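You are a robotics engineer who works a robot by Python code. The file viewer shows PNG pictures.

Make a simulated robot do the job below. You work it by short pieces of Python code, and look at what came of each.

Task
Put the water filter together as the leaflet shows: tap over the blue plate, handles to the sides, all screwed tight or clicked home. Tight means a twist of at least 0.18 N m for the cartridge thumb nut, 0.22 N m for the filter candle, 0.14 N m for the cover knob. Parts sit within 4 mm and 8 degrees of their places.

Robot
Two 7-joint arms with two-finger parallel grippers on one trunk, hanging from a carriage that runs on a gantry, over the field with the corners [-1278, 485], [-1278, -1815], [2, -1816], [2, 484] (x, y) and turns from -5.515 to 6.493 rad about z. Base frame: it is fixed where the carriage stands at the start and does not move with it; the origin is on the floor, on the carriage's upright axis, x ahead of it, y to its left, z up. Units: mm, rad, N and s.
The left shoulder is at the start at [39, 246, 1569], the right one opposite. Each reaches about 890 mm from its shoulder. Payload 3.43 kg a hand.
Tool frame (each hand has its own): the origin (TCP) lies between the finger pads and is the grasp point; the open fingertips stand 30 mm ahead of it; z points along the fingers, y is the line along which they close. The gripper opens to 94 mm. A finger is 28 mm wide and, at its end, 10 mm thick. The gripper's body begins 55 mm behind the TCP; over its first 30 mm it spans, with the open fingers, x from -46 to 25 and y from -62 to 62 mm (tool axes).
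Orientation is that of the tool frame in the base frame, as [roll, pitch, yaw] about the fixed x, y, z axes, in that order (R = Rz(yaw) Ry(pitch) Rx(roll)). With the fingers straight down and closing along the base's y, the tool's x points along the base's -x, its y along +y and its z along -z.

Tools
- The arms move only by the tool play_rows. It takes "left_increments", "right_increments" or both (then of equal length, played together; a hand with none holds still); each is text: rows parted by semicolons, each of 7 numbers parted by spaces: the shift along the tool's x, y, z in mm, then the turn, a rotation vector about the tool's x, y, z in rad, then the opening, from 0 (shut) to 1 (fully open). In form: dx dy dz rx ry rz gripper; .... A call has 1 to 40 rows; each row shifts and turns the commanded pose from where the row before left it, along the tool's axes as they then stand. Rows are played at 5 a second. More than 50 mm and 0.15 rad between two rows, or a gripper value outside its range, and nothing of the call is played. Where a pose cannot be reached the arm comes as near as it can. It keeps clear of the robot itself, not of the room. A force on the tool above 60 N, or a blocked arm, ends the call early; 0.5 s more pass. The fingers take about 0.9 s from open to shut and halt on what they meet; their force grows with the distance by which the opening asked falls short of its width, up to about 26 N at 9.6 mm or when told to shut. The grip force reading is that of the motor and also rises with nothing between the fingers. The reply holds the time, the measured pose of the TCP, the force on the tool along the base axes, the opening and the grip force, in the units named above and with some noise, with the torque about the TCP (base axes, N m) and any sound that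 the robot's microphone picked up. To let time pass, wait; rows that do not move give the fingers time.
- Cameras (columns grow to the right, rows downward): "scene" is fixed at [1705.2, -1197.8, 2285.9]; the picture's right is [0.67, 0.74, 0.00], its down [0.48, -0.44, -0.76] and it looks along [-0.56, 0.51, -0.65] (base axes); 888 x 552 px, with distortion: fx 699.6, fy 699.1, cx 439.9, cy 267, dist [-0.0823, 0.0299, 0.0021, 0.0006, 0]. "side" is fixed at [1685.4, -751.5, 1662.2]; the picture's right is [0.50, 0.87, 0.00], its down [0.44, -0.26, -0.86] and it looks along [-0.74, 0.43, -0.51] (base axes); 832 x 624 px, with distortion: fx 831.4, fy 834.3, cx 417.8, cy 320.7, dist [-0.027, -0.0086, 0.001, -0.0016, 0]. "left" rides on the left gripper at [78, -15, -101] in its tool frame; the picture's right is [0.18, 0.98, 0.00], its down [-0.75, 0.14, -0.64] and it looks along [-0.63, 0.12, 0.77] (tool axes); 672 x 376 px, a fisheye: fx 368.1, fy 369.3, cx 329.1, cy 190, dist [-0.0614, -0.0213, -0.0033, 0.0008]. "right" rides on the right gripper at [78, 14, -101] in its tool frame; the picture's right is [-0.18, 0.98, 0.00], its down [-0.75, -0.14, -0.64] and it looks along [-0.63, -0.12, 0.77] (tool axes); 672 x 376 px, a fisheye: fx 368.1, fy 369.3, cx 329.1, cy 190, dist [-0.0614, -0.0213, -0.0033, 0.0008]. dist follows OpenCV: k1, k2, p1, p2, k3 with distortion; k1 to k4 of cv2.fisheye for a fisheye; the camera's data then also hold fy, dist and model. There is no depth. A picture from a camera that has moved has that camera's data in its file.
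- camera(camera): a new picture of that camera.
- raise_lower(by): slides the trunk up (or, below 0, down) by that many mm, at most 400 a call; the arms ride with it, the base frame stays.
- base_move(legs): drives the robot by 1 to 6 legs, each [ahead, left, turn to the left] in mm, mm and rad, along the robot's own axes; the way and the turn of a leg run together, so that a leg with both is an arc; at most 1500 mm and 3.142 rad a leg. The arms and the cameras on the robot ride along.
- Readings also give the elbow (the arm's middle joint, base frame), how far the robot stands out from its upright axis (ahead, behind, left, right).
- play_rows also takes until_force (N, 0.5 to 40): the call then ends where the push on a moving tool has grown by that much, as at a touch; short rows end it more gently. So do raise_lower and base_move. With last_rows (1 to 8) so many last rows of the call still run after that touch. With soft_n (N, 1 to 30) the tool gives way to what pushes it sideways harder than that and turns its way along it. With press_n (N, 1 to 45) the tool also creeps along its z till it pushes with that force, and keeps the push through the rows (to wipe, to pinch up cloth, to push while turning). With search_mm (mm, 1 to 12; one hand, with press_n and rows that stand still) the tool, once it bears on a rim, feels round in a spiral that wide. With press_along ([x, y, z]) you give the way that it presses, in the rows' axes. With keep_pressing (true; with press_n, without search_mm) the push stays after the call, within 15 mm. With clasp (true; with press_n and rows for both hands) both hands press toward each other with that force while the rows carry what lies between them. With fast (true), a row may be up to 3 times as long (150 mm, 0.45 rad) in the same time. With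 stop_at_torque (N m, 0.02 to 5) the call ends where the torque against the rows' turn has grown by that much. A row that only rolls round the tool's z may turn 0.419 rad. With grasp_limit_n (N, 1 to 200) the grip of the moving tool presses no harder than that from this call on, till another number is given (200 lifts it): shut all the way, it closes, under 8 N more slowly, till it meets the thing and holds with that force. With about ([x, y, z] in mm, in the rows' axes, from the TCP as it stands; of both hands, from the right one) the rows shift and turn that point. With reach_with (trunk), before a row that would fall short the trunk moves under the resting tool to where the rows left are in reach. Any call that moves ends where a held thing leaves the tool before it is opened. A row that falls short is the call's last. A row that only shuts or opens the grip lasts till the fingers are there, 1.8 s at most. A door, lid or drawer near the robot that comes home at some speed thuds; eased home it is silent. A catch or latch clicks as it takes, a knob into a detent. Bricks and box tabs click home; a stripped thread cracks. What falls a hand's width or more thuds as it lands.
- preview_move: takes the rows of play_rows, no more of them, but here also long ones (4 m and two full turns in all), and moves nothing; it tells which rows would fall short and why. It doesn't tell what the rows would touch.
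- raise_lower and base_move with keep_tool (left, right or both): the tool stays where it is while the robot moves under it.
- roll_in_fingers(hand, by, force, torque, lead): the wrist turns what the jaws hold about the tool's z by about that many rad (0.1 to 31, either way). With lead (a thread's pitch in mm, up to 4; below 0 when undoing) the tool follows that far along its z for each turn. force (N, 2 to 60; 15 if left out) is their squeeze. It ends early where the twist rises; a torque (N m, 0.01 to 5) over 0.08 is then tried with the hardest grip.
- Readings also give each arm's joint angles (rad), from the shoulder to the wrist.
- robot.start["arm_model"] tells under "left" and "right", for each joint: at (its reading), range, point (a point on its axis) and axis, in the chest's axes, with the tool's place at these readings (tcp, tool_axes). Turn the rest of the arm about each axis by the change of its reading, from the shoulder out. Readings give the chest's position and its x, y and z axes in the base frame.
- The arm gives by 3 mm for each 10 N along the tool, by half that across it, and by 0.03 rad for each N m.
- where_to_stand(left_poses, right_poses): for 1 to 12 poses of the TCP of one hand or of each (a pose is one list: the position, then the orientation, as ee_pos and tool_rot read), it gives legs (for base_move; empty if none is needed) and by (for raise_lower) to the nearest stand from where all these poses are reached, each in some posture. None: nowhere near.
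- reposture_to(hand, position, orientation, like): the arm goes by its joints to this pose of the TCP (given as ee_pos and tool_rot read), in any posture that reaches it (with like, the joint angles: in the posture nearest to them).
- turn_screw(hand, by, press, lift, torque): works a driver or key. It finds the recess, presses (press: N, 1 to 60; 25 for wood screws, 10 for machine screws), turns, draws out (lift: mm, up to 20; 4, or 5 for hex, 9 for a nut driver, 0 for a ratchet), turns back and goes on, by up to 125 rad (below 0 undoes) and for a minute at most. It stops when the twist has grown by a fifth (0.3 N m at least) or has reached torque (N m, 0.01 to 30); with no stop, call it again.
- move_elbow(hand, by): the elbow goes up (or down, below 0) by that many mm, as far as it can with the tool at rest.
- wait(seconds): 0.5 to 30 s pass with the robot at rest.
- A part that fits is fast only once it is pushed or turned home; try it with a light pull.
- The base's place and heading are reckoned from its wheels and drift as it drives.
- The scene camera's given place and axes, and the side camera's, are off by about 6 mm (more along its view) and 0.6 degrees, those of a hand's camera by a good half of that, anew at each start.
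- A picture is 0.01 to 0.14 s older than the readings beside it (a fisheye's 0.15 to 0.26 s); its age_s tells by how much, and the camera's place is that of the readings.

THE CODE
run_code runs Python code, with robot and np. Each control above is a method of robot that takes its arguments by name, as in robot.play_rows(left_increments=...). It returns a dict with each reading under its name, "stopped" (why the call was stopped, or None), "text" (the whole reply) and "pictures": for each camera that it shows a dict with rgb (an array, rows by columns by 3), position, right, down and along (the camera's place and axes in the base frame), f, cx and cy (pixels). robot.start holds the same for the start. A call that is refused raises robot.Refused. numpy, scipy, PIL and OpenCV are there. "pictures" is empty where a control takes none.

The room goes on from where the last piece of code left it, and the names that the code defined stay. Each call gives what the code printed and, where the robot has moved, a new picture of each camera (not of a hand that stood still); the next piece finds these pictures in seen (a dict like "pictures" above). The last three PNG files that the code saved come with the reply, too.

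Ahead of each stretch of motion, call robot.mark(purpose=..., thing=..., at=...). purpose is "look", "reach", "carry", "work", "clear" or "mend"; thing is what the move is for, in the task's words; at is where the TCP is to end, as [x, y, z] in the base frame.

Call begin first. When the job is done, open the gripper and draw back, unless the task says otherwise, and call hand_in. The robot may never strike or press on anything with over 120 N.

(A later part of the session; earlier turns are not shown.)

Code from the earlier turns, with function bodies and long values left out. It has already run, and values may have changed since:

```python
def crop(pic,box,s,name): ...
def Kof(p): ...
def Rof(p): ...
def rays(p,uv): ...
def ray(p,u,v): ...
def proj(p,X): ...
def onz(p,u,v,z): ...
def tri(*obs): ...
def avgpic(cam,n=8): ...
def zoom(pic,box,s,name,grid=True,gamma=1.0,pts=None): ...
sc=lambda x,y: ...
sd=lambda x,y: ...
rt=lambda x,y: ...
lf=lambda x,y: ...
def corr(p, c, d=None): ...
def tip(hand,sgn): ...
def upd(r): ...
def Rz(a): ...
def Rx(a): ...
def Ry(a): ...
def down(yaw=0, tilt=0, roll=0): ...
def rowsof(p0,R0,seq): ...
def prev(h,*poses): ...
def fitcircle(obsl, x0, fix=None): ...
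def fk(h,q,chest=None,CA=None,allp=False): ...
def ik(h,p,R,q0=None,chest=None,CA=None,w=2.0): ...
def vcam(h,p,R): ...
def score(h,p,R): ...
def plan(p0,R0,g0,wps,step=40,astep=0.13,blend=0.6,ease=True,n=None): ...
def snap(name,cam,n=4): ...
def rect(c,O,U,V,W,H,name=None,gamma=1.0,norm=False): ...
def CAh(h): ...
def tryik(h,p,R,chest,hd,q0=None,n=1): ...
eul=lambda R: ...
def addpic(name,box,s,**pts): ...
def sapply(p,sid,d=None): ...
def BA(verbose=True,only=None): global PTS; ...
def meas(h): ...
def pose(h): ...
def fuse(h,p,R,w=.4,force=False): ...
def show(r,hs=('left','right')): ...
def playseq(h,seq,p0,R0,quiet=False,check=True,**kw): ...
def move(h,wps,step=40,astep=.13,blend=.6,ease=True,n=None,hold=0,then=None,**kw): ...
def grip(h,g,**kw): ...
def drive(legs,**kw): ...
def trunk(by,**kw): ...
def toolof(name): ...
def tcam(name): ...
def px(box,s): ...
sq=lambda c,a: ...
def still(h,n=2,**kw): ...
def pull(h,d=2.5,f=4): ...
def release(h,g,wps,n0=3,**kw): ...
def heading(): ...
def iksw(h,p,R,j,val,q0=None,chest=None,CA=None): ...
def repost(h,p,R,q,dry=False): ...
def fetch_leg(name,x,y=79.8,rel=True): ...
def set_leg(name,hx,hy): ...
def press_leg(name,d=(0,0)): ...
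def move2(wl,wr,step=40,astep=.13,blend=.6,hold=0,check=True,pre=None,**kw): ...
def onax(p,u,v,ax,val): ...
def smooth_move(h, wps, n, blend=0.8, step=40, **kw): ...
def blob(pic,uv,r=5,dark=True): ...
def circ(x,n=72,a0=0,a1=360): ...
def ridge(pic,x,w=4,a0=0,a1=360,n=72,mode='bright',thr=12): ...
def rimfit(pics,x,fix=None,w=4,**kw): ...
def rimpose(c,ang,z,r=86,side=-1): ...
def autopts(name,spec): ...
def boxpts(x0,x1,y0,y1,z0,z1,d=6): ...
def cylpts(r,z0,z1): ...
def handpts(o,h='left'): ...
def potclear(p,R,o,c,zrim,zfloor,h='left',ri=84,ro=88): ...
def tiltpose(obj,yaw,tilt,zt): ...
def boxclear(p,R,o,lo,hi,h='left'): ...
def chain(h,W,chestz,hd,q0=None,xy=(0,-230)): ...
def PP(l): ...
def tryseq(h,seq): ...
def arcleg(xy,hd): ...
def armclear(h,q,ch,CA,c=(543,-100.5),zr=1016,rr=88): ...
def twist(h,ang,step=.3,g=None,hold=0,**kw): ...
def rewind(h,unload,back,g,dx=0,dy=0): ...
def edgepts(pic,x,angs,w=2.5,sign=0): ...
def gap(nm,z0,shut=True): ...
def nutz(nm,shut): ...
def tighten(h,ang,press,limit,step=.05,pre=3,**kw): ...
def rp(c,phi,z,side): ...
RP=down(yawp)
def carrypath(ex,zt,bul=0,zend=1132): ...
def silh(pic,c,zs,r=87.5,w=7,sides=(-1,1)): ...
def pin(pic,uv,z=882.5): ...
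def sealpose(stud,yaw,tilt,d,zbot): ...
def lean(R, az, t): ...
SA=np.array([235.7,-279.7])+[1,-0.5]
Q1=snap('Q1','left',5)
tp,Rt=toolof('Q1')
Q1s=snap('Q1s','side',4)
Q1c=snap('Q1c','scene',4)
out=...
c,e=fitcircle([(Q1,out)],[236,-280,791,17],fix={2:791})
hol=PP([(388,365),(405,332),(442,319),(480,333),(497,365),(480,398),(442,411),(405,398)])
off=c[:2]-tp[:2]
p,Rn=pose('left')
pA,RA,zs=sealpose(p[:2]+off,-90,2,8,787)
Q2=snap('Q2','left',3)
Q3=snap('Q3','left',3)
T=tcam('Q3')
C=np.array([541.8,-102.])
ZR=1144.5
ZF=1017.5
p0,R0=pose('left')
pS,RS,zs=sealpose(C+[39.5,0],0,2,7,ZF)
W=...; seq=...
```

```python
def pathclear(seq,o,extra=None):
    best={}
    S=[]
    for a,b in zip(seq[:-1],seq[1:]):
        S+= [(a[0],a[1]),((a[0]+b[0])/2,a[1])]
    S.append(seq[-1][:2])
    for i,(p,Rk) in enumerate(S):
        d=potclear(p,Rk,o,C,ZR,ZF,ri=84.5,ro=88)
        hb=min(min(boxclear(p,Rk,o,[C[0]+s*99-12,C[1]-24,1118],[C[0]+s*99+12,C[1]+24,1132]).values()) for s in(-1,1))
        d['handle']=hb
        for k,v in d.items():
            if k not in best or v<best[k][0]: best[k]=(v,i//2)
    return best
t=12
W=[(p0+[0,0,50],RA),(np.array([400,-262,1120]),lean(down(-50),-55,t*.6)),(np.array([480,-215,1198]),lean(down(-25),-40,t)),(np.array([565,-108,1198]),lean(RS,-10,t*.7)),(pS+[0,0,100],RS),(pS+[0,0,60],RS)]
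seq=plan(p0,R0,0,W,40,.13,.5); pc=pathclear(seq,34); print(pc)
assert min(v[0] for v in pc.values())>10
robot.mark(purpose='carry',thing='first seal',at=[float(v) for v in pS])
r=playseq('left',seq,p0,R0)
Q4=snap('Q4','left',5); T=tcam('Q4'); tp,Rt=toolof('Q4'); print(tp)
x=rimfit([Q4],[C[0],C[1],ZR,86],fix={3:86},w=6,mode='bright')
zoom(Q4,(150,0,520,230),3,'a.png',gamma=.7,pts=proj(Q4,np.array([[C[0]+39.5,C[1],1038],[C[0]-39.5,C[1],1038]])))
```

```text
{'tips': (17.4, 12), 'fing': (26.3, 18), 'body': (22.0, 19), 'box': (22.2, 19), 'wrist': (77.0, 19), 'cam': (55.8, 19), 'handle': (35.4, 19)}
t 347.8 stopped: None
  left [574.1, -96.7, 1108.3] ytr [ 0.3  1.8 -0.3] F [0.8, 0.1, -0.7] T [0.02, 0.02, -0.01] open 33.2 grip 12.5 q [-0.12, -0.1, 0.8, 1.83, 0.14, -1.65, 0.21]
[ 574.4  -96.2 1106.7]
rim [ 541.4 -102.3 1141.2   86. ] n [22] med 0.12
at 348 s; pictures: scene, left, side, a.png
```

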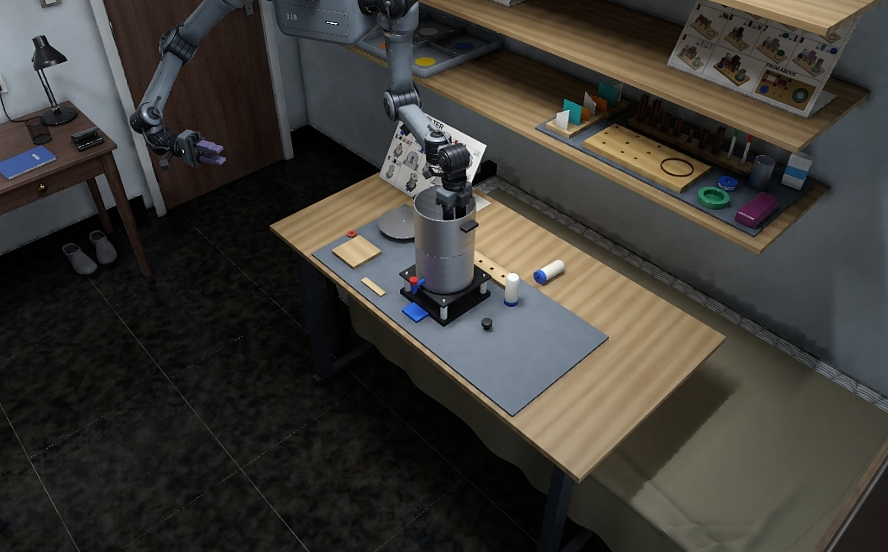

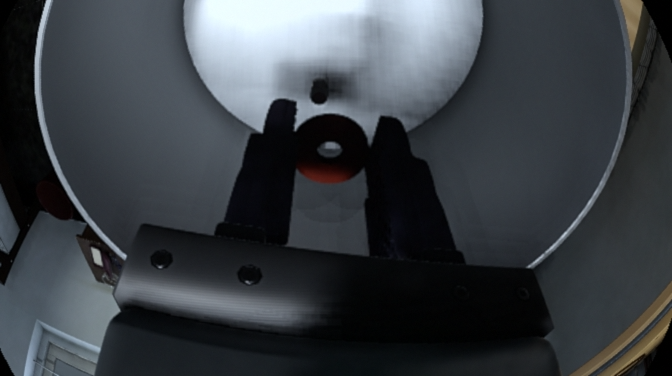

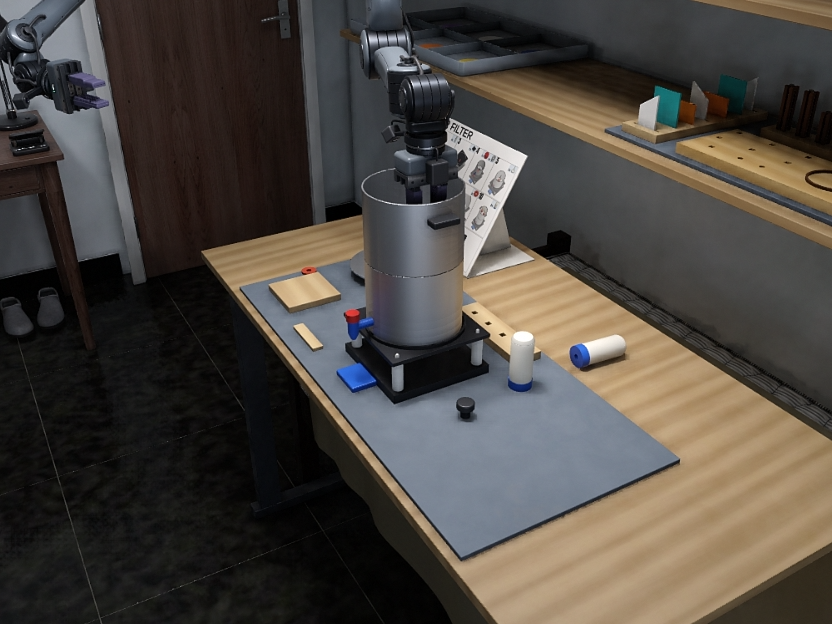

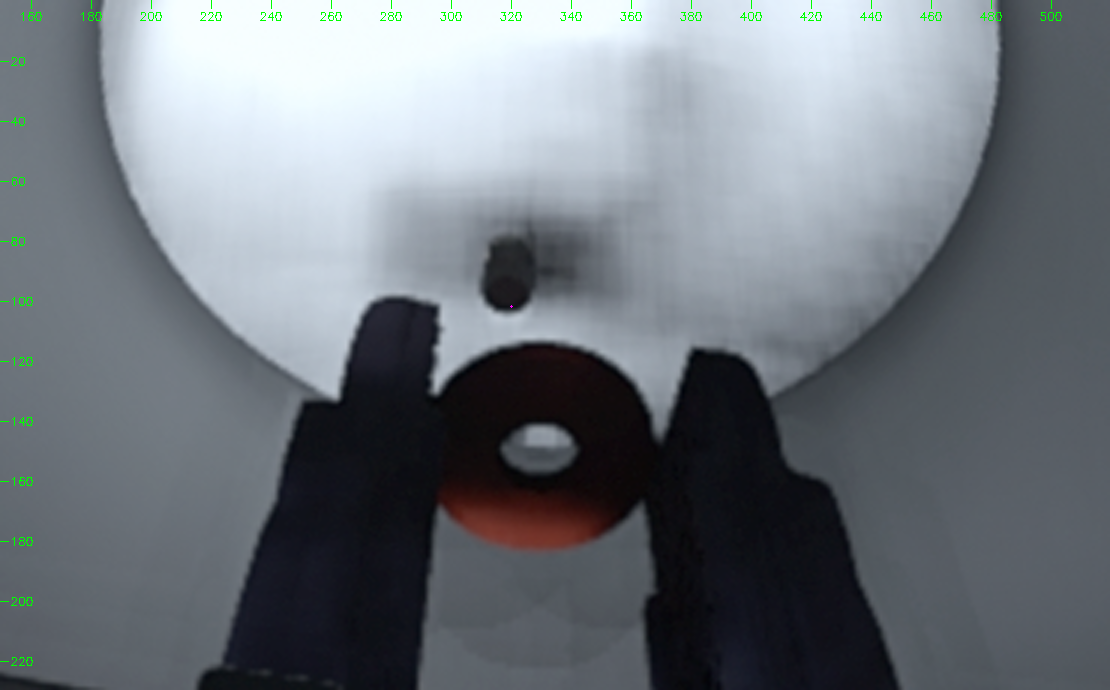

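```python
P=px((150,0,520,230),3)
st=onz(Q4,*P(508,288),x[2]-106.5); sb=onz(Q4,*P(510,258),x[2]-127); print('stud',st,sb,st[:2]-x[:2])
h=onz(T,*P(539,455),26.5); hw=tp+Rt@h; print('hole',h,hw)
p,Rn=pose('left'); dxy=st[:2]-hw[:2]; print(p,dxy)
dz=(st[2]+7)-(hw[2]-4)
tg=p+np.r_[dxy,dz]; print(tg, potclear(tp+np.r_[dxy,dz-27],Rt,42,x[:2],x[2],x[2]-127,ri=84.5,ro=88))
r=move('left',[(p+np.r_[dxy,dz*.45],RS),(tg,RS)],step=12,blend=.3)
Q5=snap('Q5','left',5); T=tcam('Q5'); tp,Rt=toolof('Q5'); print(tp)
zoom(Q5,(260,70,400,200),7,'a.png',gamma=.6)
```

```text
stud [ 579.5 -102.9 1034.7] [ 583.2 -102.5 1014.2] [38.1 -0.5]
hole [-6.7 -0.3 26.5] [ 582.   -96.5 1080.4]
[ 574.1  -96.7 1108.3] [-2.5 -6.3]
[ 571.6 -103.  1073.6] {'tips': 0.2, 'fing': 24.4, 'body': 9.0, 'box': 7.9, 'wrist': 26.8, 'cam': 9.9}
t 349.1 stopped: None
  left [569.6, -105.6, 1073.7] ytr [0.3 2.2 0.1] F [-1.7, 0.1, -0.1] T [0.03, 0.01, 0.02] open 33.2 grip 12.6 q [-0.12, -0.1, 0.78, 1.74, 0.14, -1.55, 0.23]
[ 571.6 -103.8 1073.1]
at 349 s; pictures: scene, left, side, a.png
```

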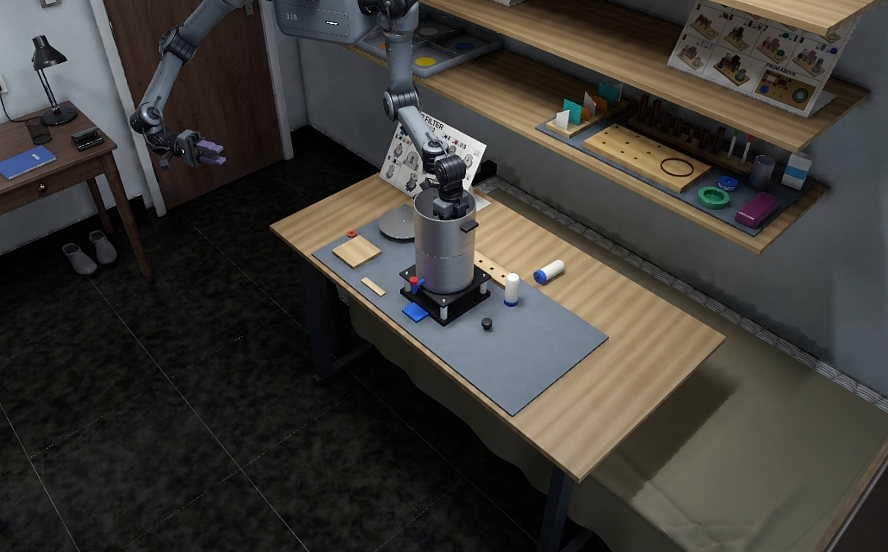

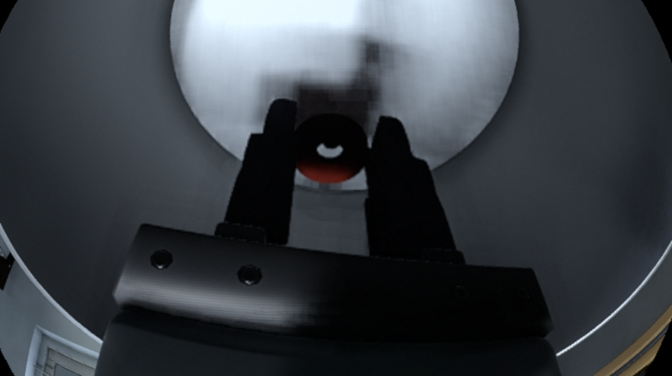

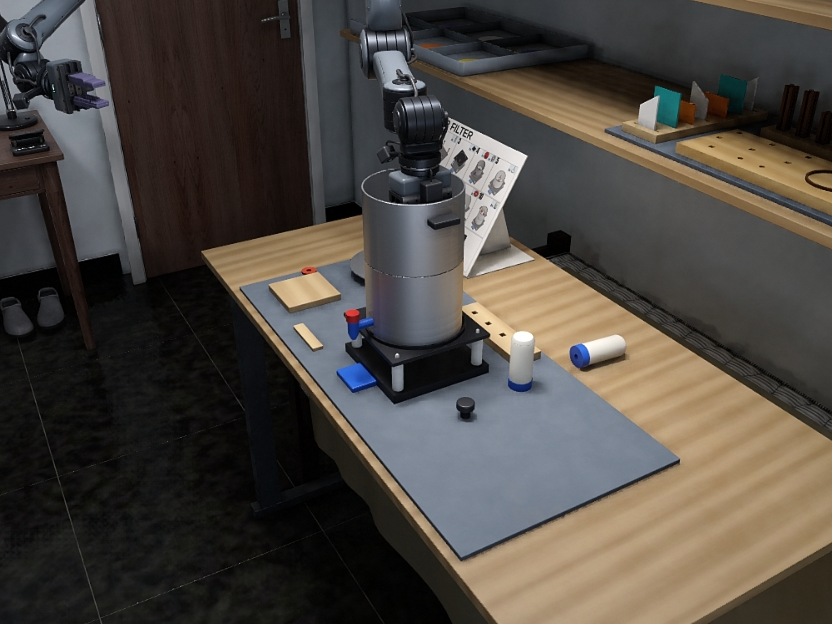

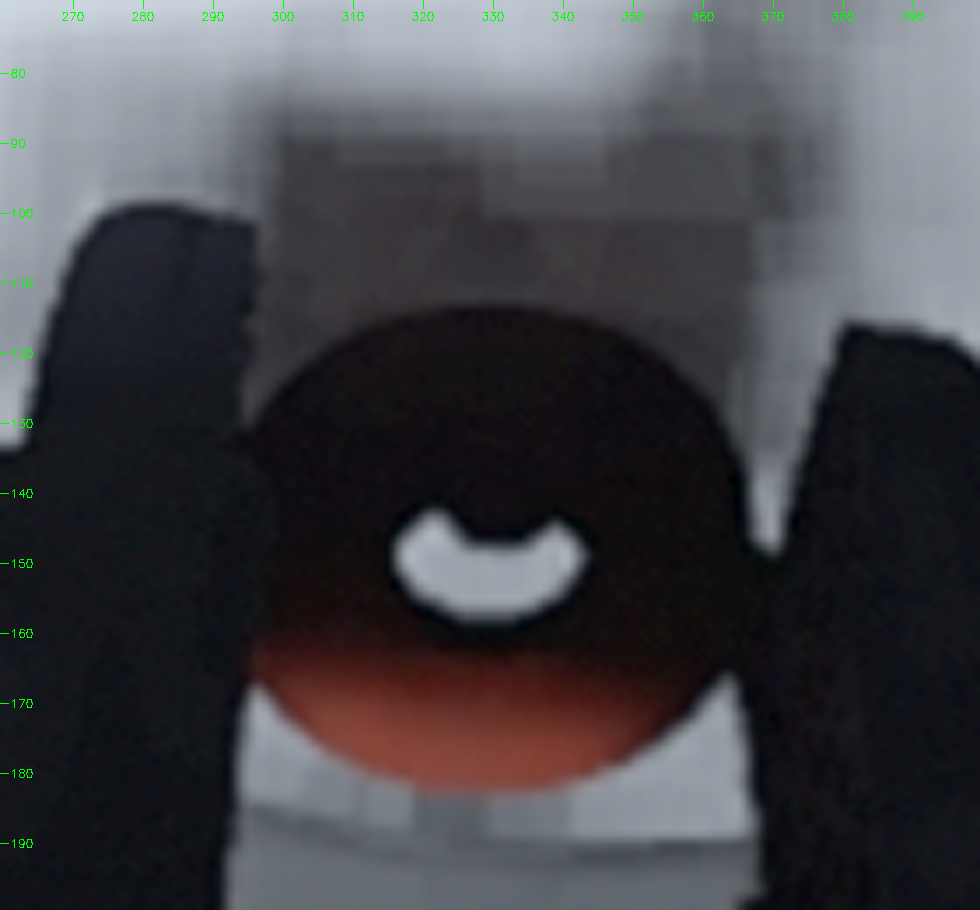

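```python
P=px((260,70,400,200),7)
e=onz(T,*P(497,545),37.5); print(e)
s=e+[3.8,0,0]; d=Rt@(s-h); print('offset',d)
p,Rn=pose('left')
r=move('left',[(p+np.r_[d[:2],-4],RS),(p+np.r_[d[:2],-33],RS)],step=2.6,ease=False,until_force=3,blend=.2)
Q6=snap('Q6','left',5); T=tcam('Q6')
zoom(Q6,(260,70,400,220),6,'a.png',gamma=.5)
```

```text
[-11.8   1.3  37.5]
offset [  1.7   1.6 -10.9]
t 351.9 stopped: stopped in row 12 (left hand): the force on the tool changed by as much as was asked; the commanded pose now lies on the row's line, as far along as the tool got
  left [572.3, -103.8, 1049.9] ytr [-0.2  2.1  0.1] F [0.6, 0.2, 0.4] T [0.0, 0.0, -0.02] open 33.2 grip 12.1 q [-0.1, -0.1, 0.8, 1.66, 0.13, -1.49, 0.21]
at 352 s; pictures: scene, left, side, a.png
```

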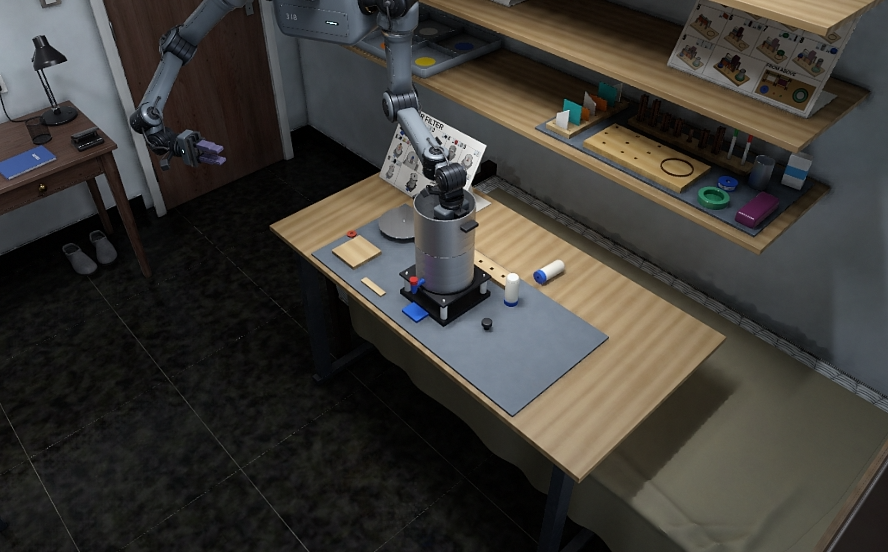

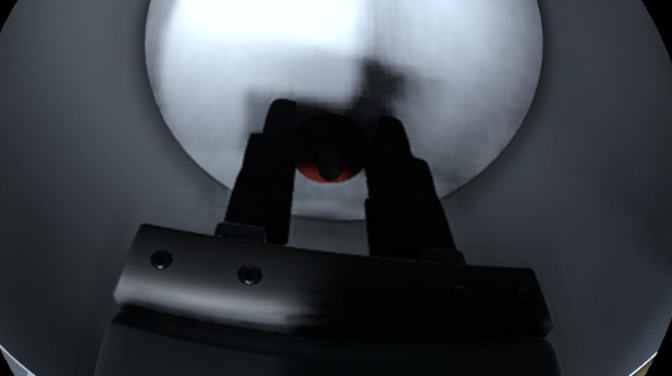

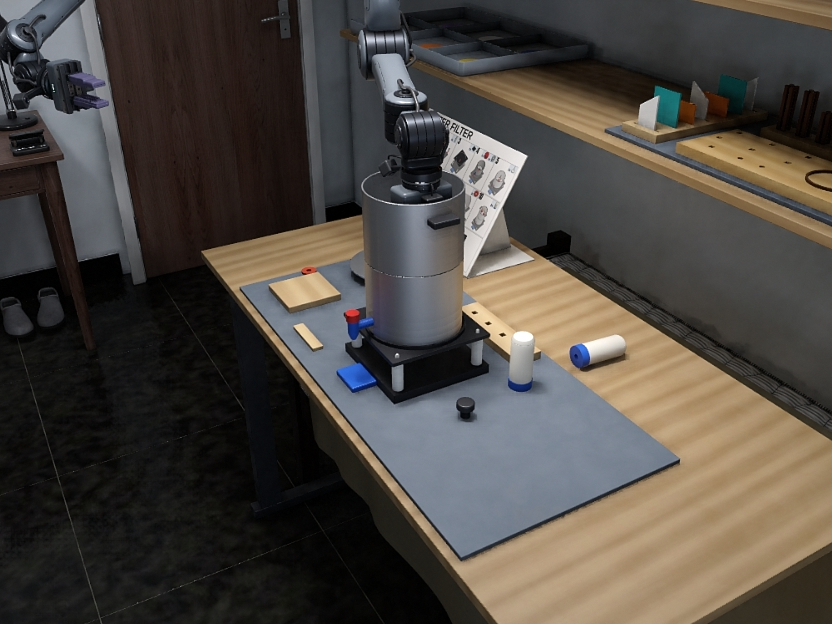

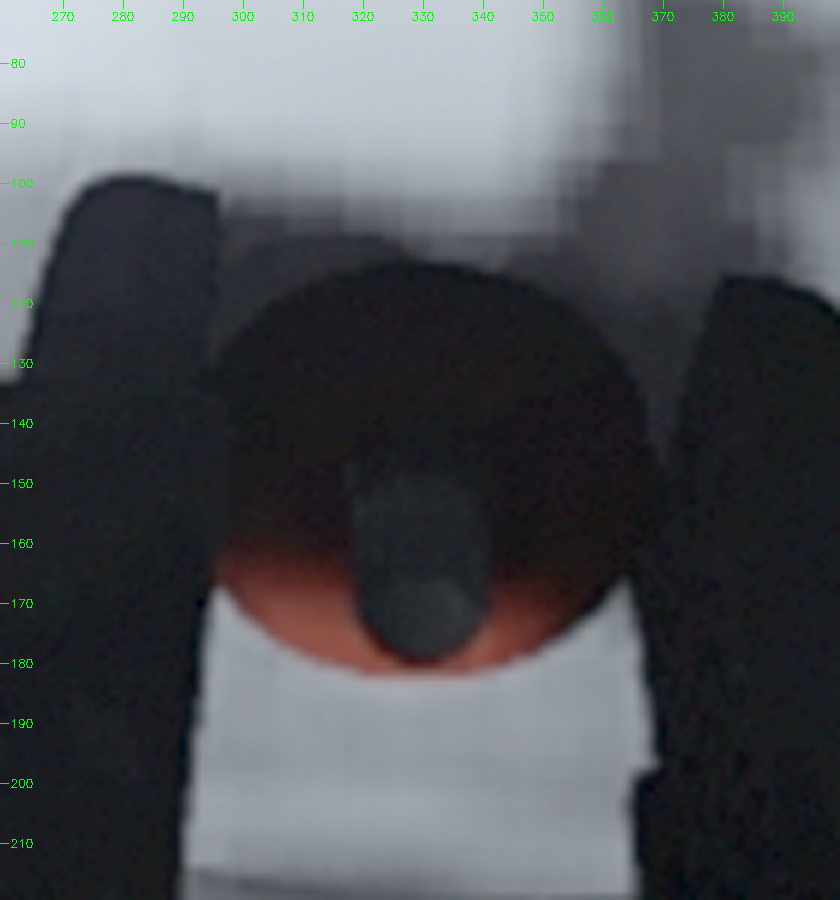

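```python
P=px((260,70,400,220),6); print(onax(T,*P(422,617),0,-6.2))
p0,R0=pose('left')
robot.mark(purpose='clear',thing='first seal',at=[565,-104,1110])
seq=[(p0,R0,0.46)]+plan(p0,R0,0.46,[(p0+[0,0,25],RS),(p0+[-7,0,65],RS)],25,.13,.5)
r=playseq('left',seq,p0,R0)
Q7=snap('Q7','left',6); T=tcam('Q7'); tp,Rt=toolof('Q7'); print(tp)
x=rimfit([Q7],[C[0],C[1],ZR,86],fix={3:86},w=6,mode='bright')
zoom(Q7,(270,40,390,150),8,'a.png',gamma=.5,pts=proj(Q7,circ([x[0]+39.5,x[1]-0.5,x[2]-123,17.5],30)))
```

```text
[-6.2 -0.2 10.7]
t 354.0 stopped: None
  left [564.2, -103.2, 1116.1] ytr [-0.1  1.9 -0.3] F [-0.9, 0.0, -0.2] T [0.02, 0.01, -0.01] open 43.1 grip 0.1 q [-0.14, -0.1, 0.78, 1.87, 0.14, -1.67, 0.22]
[ 566.  -102.  1114.3]
rim [ 541.1 -102.5 1144.1   86. ] n [24] med 0.02
at 354 s; pictures: scene, left, side, a.png
```

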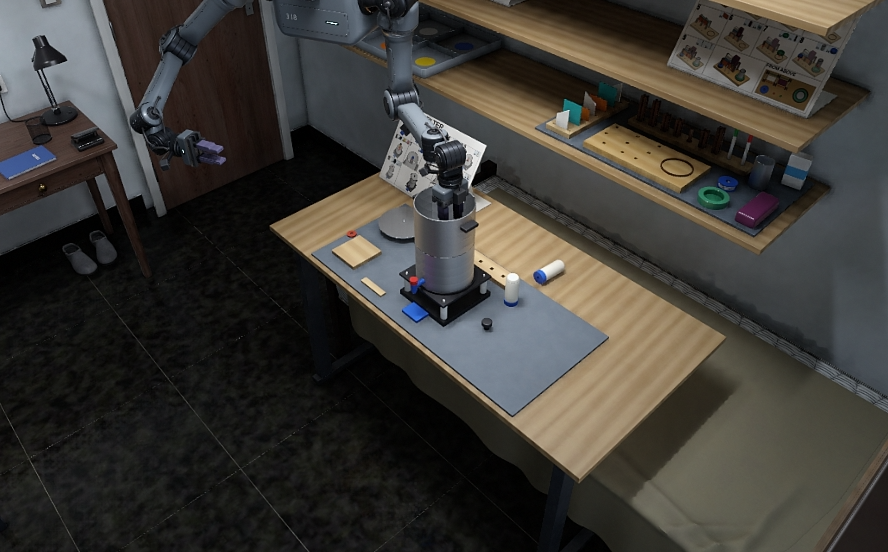

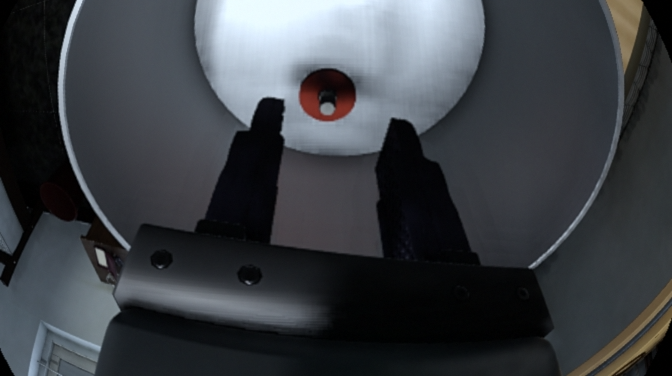

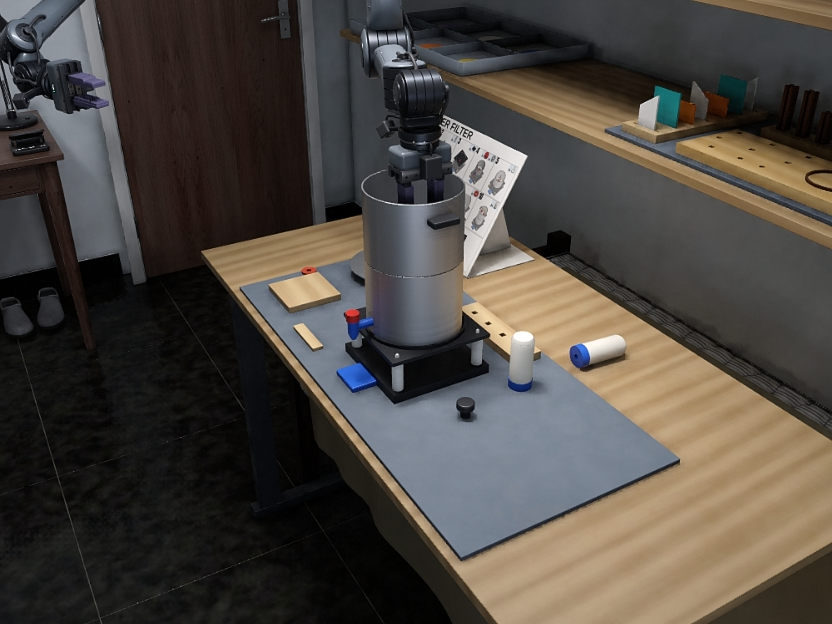

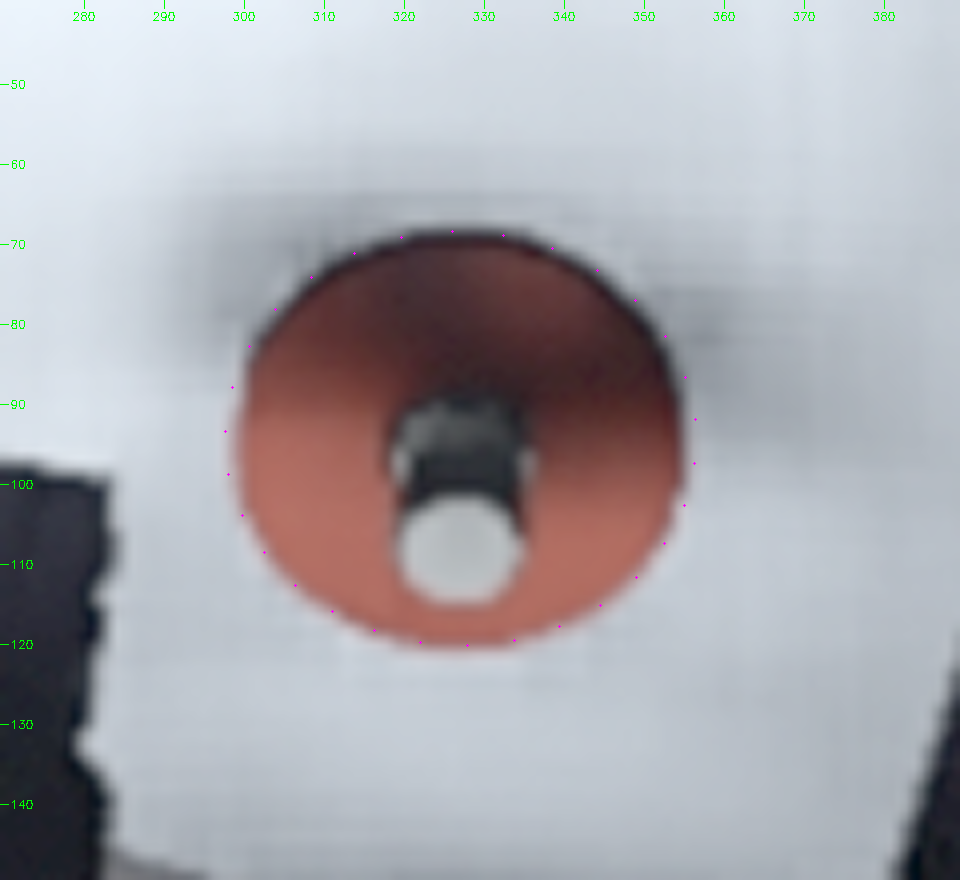

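```python
print(onz(Q7,*px((270,40,390,150),8)(460,550),x[2]-105.3), x)
SB=np.array([96.3,-127.3])+[-0.5,-1.5]
pB,RB,_=sealpose(SB,-180,2,7,787); print(pB)
pT,RT_,_=sealpose(C-[39.5,0],-180,2,7,1019); print(pT)
p0,R0=pose('left')
W1=[(np.array([555,-110,1198]),lean(down(-8),-20,8)),(np.array([440,-215,1190]),lean(down(-50),-45,10)),(np.array([230,-215,1010]),down(-120)),(pB+[0,0,90],RB,.58),(pB+[0,0,40],RB,.58)]
s1=plan(p0,R0,.46,W1,40,.14,.5); print(len(s1),pathclear(s1,50)); print(tryseq('left',s1+[(pB,RB,.58)])[:200])
for t in (0,10,20):
  for via in ([330,-215,1080],[300,-120,1060]):
    W2=[(pB,RB),(pB+[0,0,50],RB),(np.array(via),lean(down(-180),-60,t*.6)),(np.array([420,-165,1198]),lean(down(-180),-40,t)),(np.array([505,-104,1198]),lean(RT_,-20,t)),(pT+[0,0,100],RT_),(pT,RT_)]
    s2=[(w[0],w[1],0) for w in W2]
    s1c=[(w[0],w[1],0) for w in W1]
    print(t,via,tryseq('left',s1c+s2)[:200])
```

```text
[ 579.8 -102.9 1038.8] [ 541.1 -102.5 1144.1   86. ]
[ 103.8 -128.8  818.5]
[ 510.3 -102.  1050.5]
27 {'tips': (15.2, 6), 'fing': (26.8, 0), 'body': (51.2, 0), 'box': (53.1, 0), 'wrist': (108.1, 0), 'cam': (77.5, 0), 'handle': (48.4, 5)}
every row is in reach
0 [330, -215, 1080] every row is in reach
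0 [300, -120, 1060] every row is in reach
10 [330, -215, 1080] every row is in reach
10 [300, -120, 1060] every row is in reach
20 [330, -215, 1080] every row is in reach
20 [300, -120, 1060] every row is in reach
at 354 s; pictures: scene, side
```

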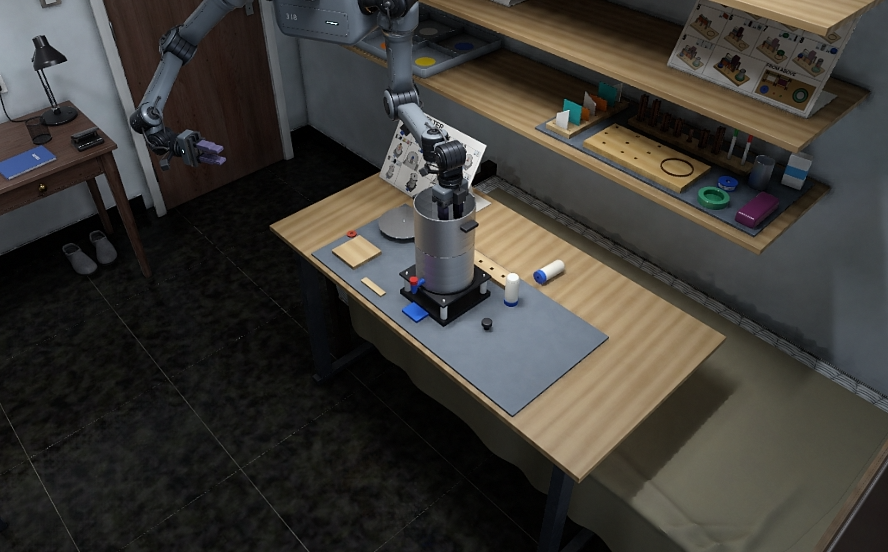

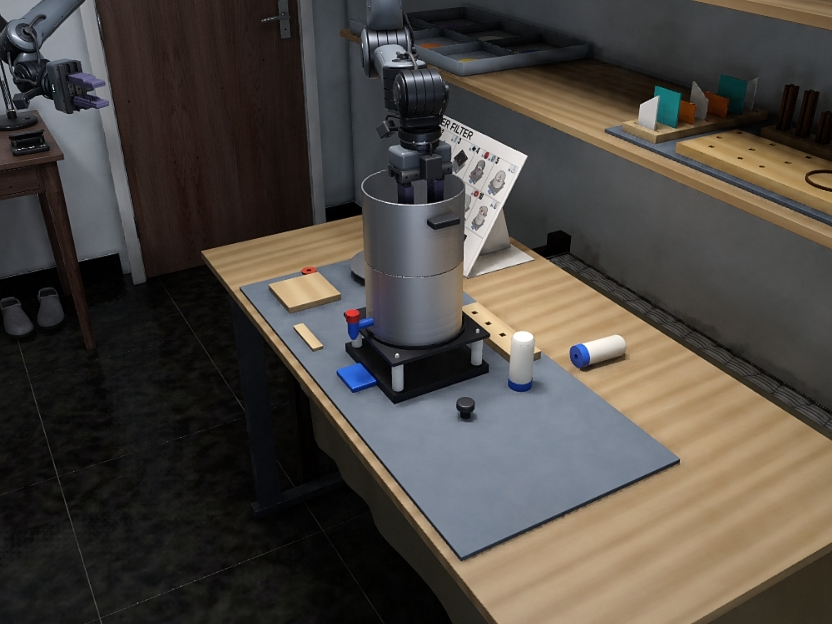

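```python
robot.mark(purpose='reach',thing='second seal',at=[float(v) for v in pB])
r=playseq('left',s1,p0,R0)
Q8=snap('Q8','left',5); T=tcam('Q8'); tp,Rt=toolof('Q8'); print(tp)
zoom(Q8,(240,40,430,200),5,'a.png',gamma=.8,pts=proj(Q8,circ([SB[0],SB[1],791,17.6],40)))
```

```text
t 360.2 stopped: None
  left [105.2, -128.5, 858.2] ytr [180.    2.5  -0. ] F [0.1, 0.4, 0.5] T [-0.02, -0.04, 0.01] open 54.2 grip 0.0 q [-0.02, 0.34, -1.32, 1.24, -0.13, -0.87, -0.56]
[ 103.6 -128.3  858.3]
at 360 s; pictures: scene, left, side, a.png
```

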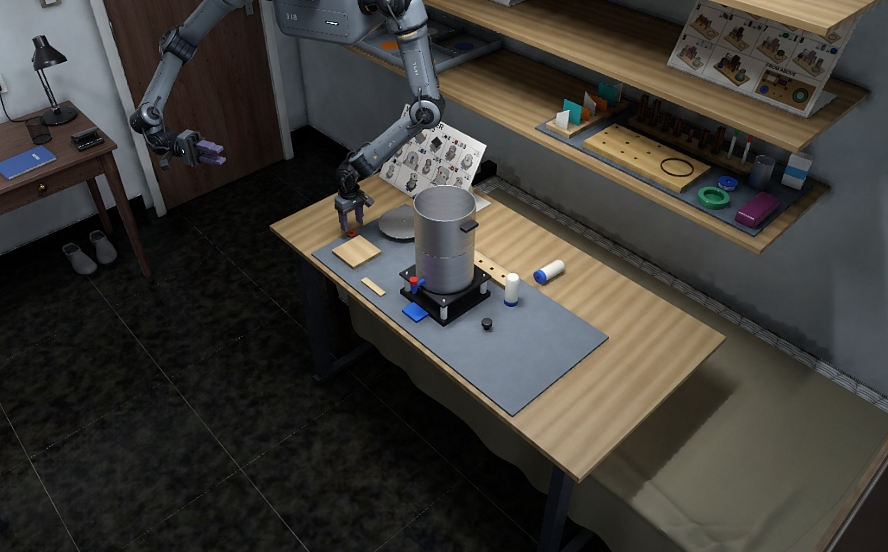

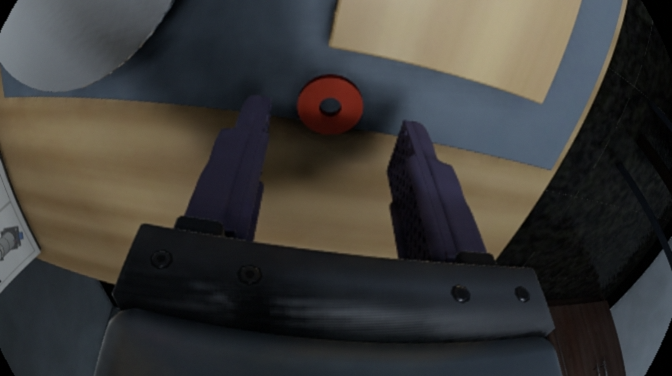

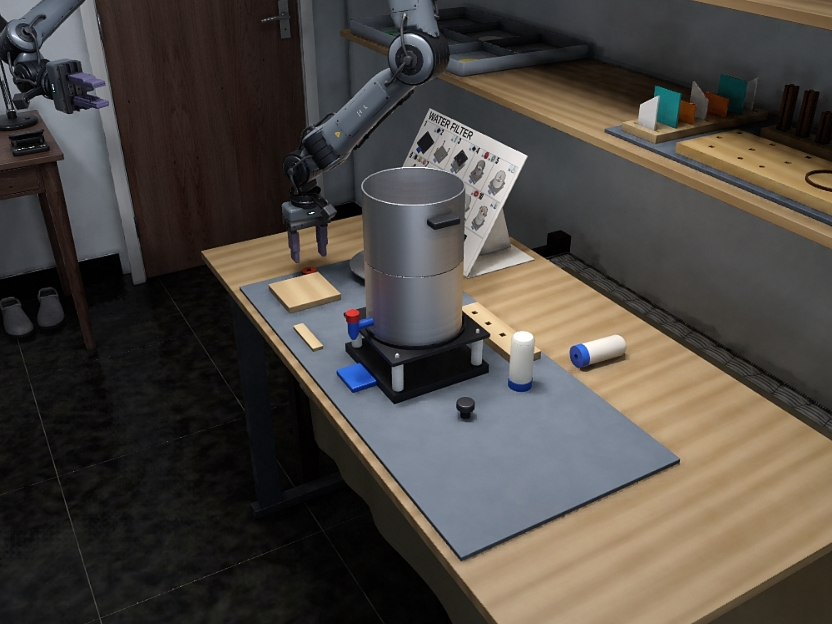

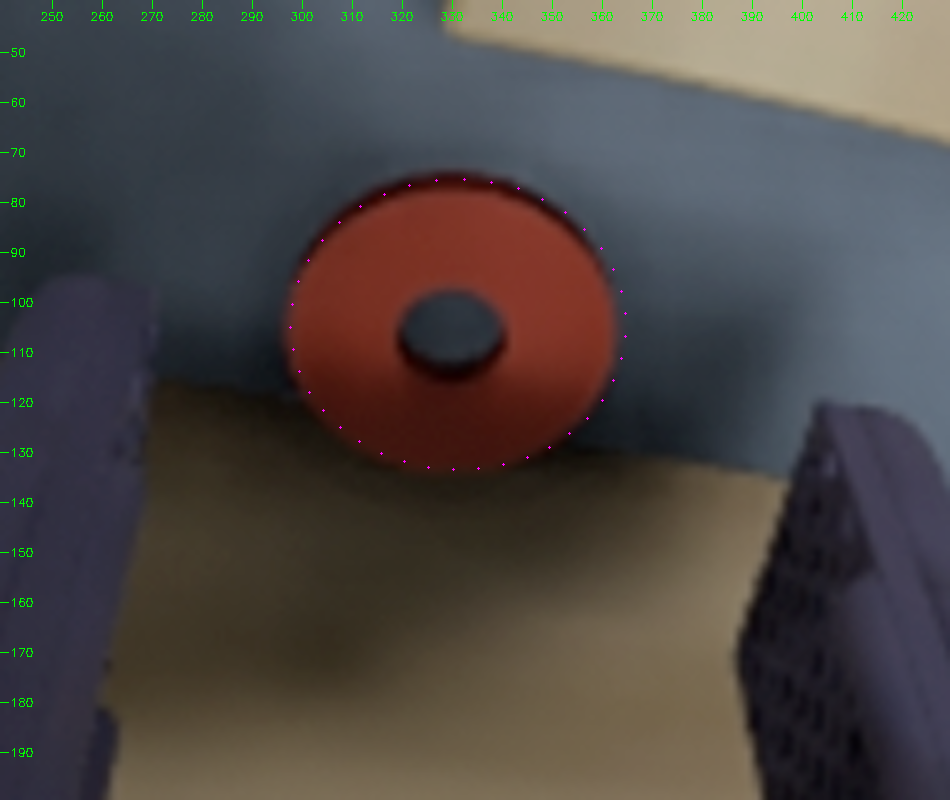

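```python
P=px((240,40,430,200),5)
c=onz(Q8,*P(452,335),791.5); p,Rn=pose('left'); print(c,p)
pB,RB,zs=sealpose(p[:2]+c[:2]-tp[:2],-180,2,7,787); print(pB)
r=move('left',[(np.array([pB[0],pB[1],823.5]),RB)],step=18)
r=move('left',[(np.array([pB[0],pB[1],814]),RB)],step=1.6,ease=False,until_force=2.5)
assert r['stopped']
r=grip('left',0.0,grasp_limit_n=14)
Q9=snap('Q9','left',3); T=tcam('Q9')
zoom(Q9,(240,70,430,230),5,'a.png',gamma=.7,pts=proj(T,circ([-7,0,26.5,17.4],40)))
```

```text
[  95.4 -128.2  791.5] [ 104.3 -128.7  858.4]
[ 104.1 -128.7  818.5]
t 361.5 stopped: None
  left [103.3, -128.1, 823.8] ytr [180.    2.5  -0. ] F [0.1, -0.1, -0.2] T [0.02, 0.02, 0.01] open 54.2 grip 0.0 q [-0.0, 0.25, -1.33, 1.02, -0.11, -0.75, -0.58]
t 363.1 stopped: stopped in row 5 (left hand): the force on the tool changed by as much as was asked; the commanded pose now lies on the row's line, as far along as the tool got
  left [103.1, -129.9, 819.4] ytr [180.    1.7  -0. ] F [0.5, 0.3, 0.4] T [-0.01, -0.01, 0.01] open 54.2 grip 0.0 q [0.0, 0.23, -1.34, 0.99, -0.1, -0.74, -0.58]
t 364.6 stopped: None
  left [103.1, -129.9, 819.4] ytr [180.    1.7  -0. ] F [0.4, 0.5, -0.8] T [-0.02, -0.01, 0.0] open 31.8 grip 12.6 q [0.0, 0.23, -1.34, 0.99, -0.1, -0.74, -0.58]
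  > left_mean force: [0.01, -0.01, 0.06]
  > right_mean force: [0.07, -0.21, -0.13]
at 365 s; pictures: scene, left, side, a.png
```

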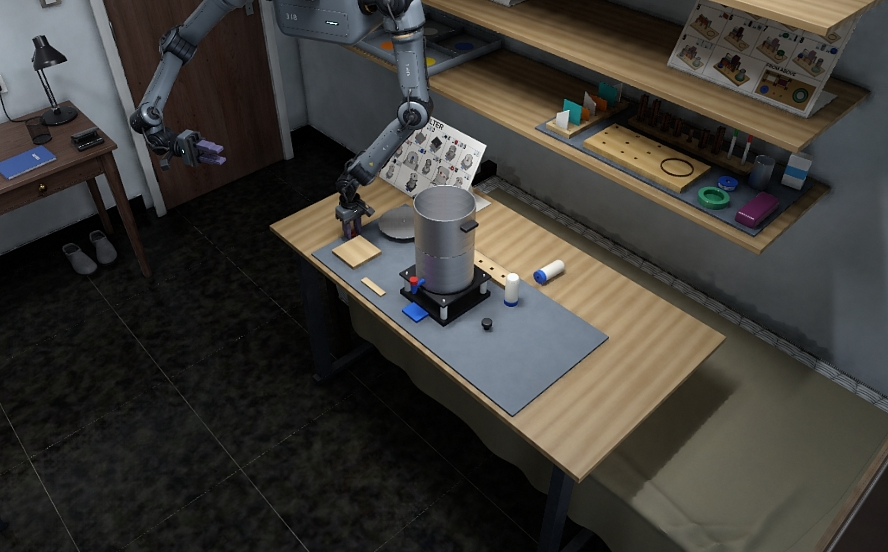

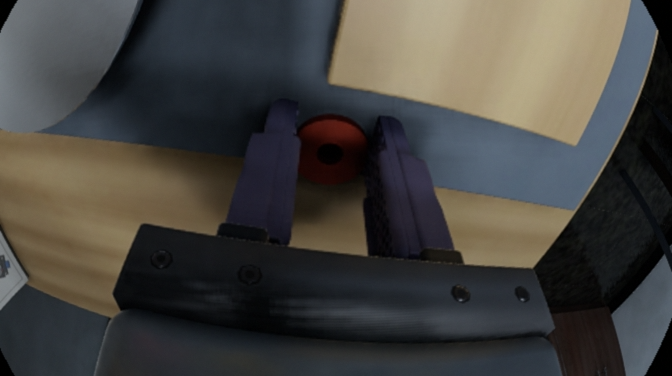

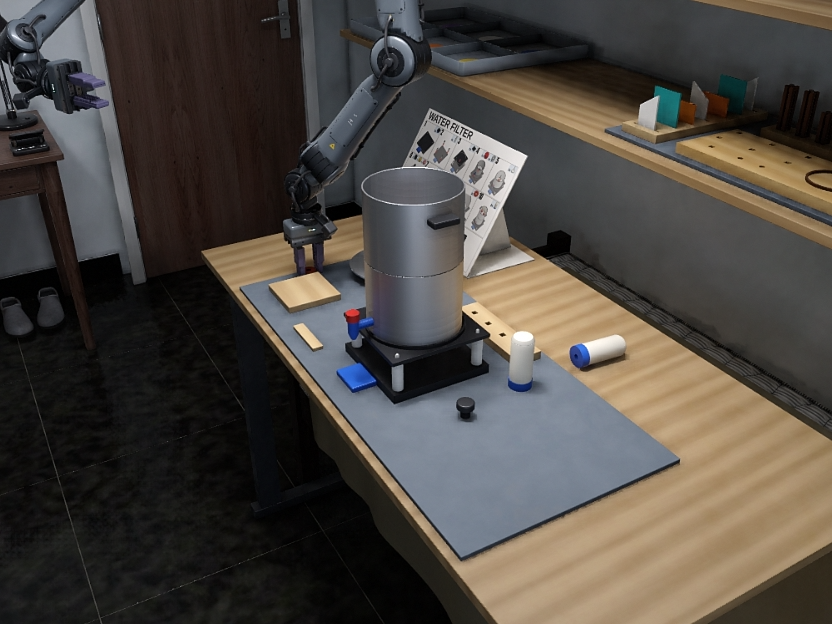

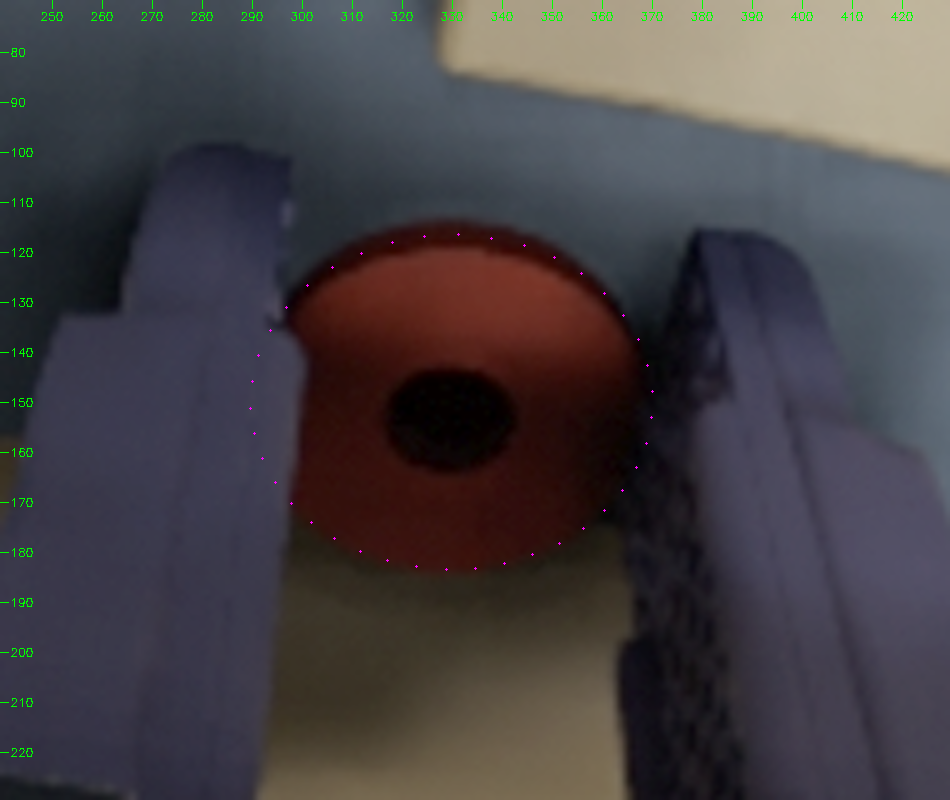

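```python
p0,R0=pose('left'); t=10
C=np.array([541.1,-102.4]); ZR=1144.5; ZF=1019
pT,RT_,_=sealpose(C-[39.3,0],-180,2,7.5,ZF)
W2=[(p0+[0,0,45],RB),(np.array([290,-150,1070]),lean(down(-180),-60,t*.6)),(np.array([400,-140,1198]),lean(down(-180),-40,t)),(np.array([508,-103,1200]),lean(RT_,-20,t*.7)),(pT+[0,0,100],RT_),(pT+[0,0,62],RT_)]
seq=plan(p0,R0,0,W2,40,.13,.5); pc=pathclear(seq,34); print(pc)
assert min(v[0] for v in pc.values())>10
print(tryseq('left',seq+[(pT,RT_,0)]))
robot.mark(purpose='carry',thing='second seal',at=[float(v) for v in pT])
r=playseq('left',seq,p0,R0)
Q10=snap('Q10','left',5); T=tcam('Q10'); tp,Rt=toolof('Q10'); print(tp)
x=rimfit([Q10],[C[0],C[1],ZR,86],fix={3:86},w=6,mode='bright')
zoom(Q10,(250,50,410,200),6,'a.png',gamma=.7,pts=proj(Q10,np.array([[x[0]-39.3,x[1]+.4,x[2]-105.3]])))
```

```text
{'tips': (21.6, 13), 'fing': (26.7, 16), 'body': (25.4, 18), 'box': (25.7, 18), 'wrist': (80.6, 18), 'cam': (58.9, 18), 'handle': (30.3, 11)}
every row is in reach
t 368.8 stopped: None
  left [509.8, -102.5, 1113.3] ytr [179.9   2.3  -0. ] F [-0.6, -0.7, -0.5] T [-0.02, 0.01, 0.0] open 31.8 grip 13.0 q [-0.3, 1.36, -0.41, 1.92, -0.95, -0.38, -0.2]
[ 510.  -103.2 1112.2]
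rim [ 541.4 -104.8 1143.7   86. ] n [24] med 0.22
at 369 s; pictures: scene, left, side, a.png
```

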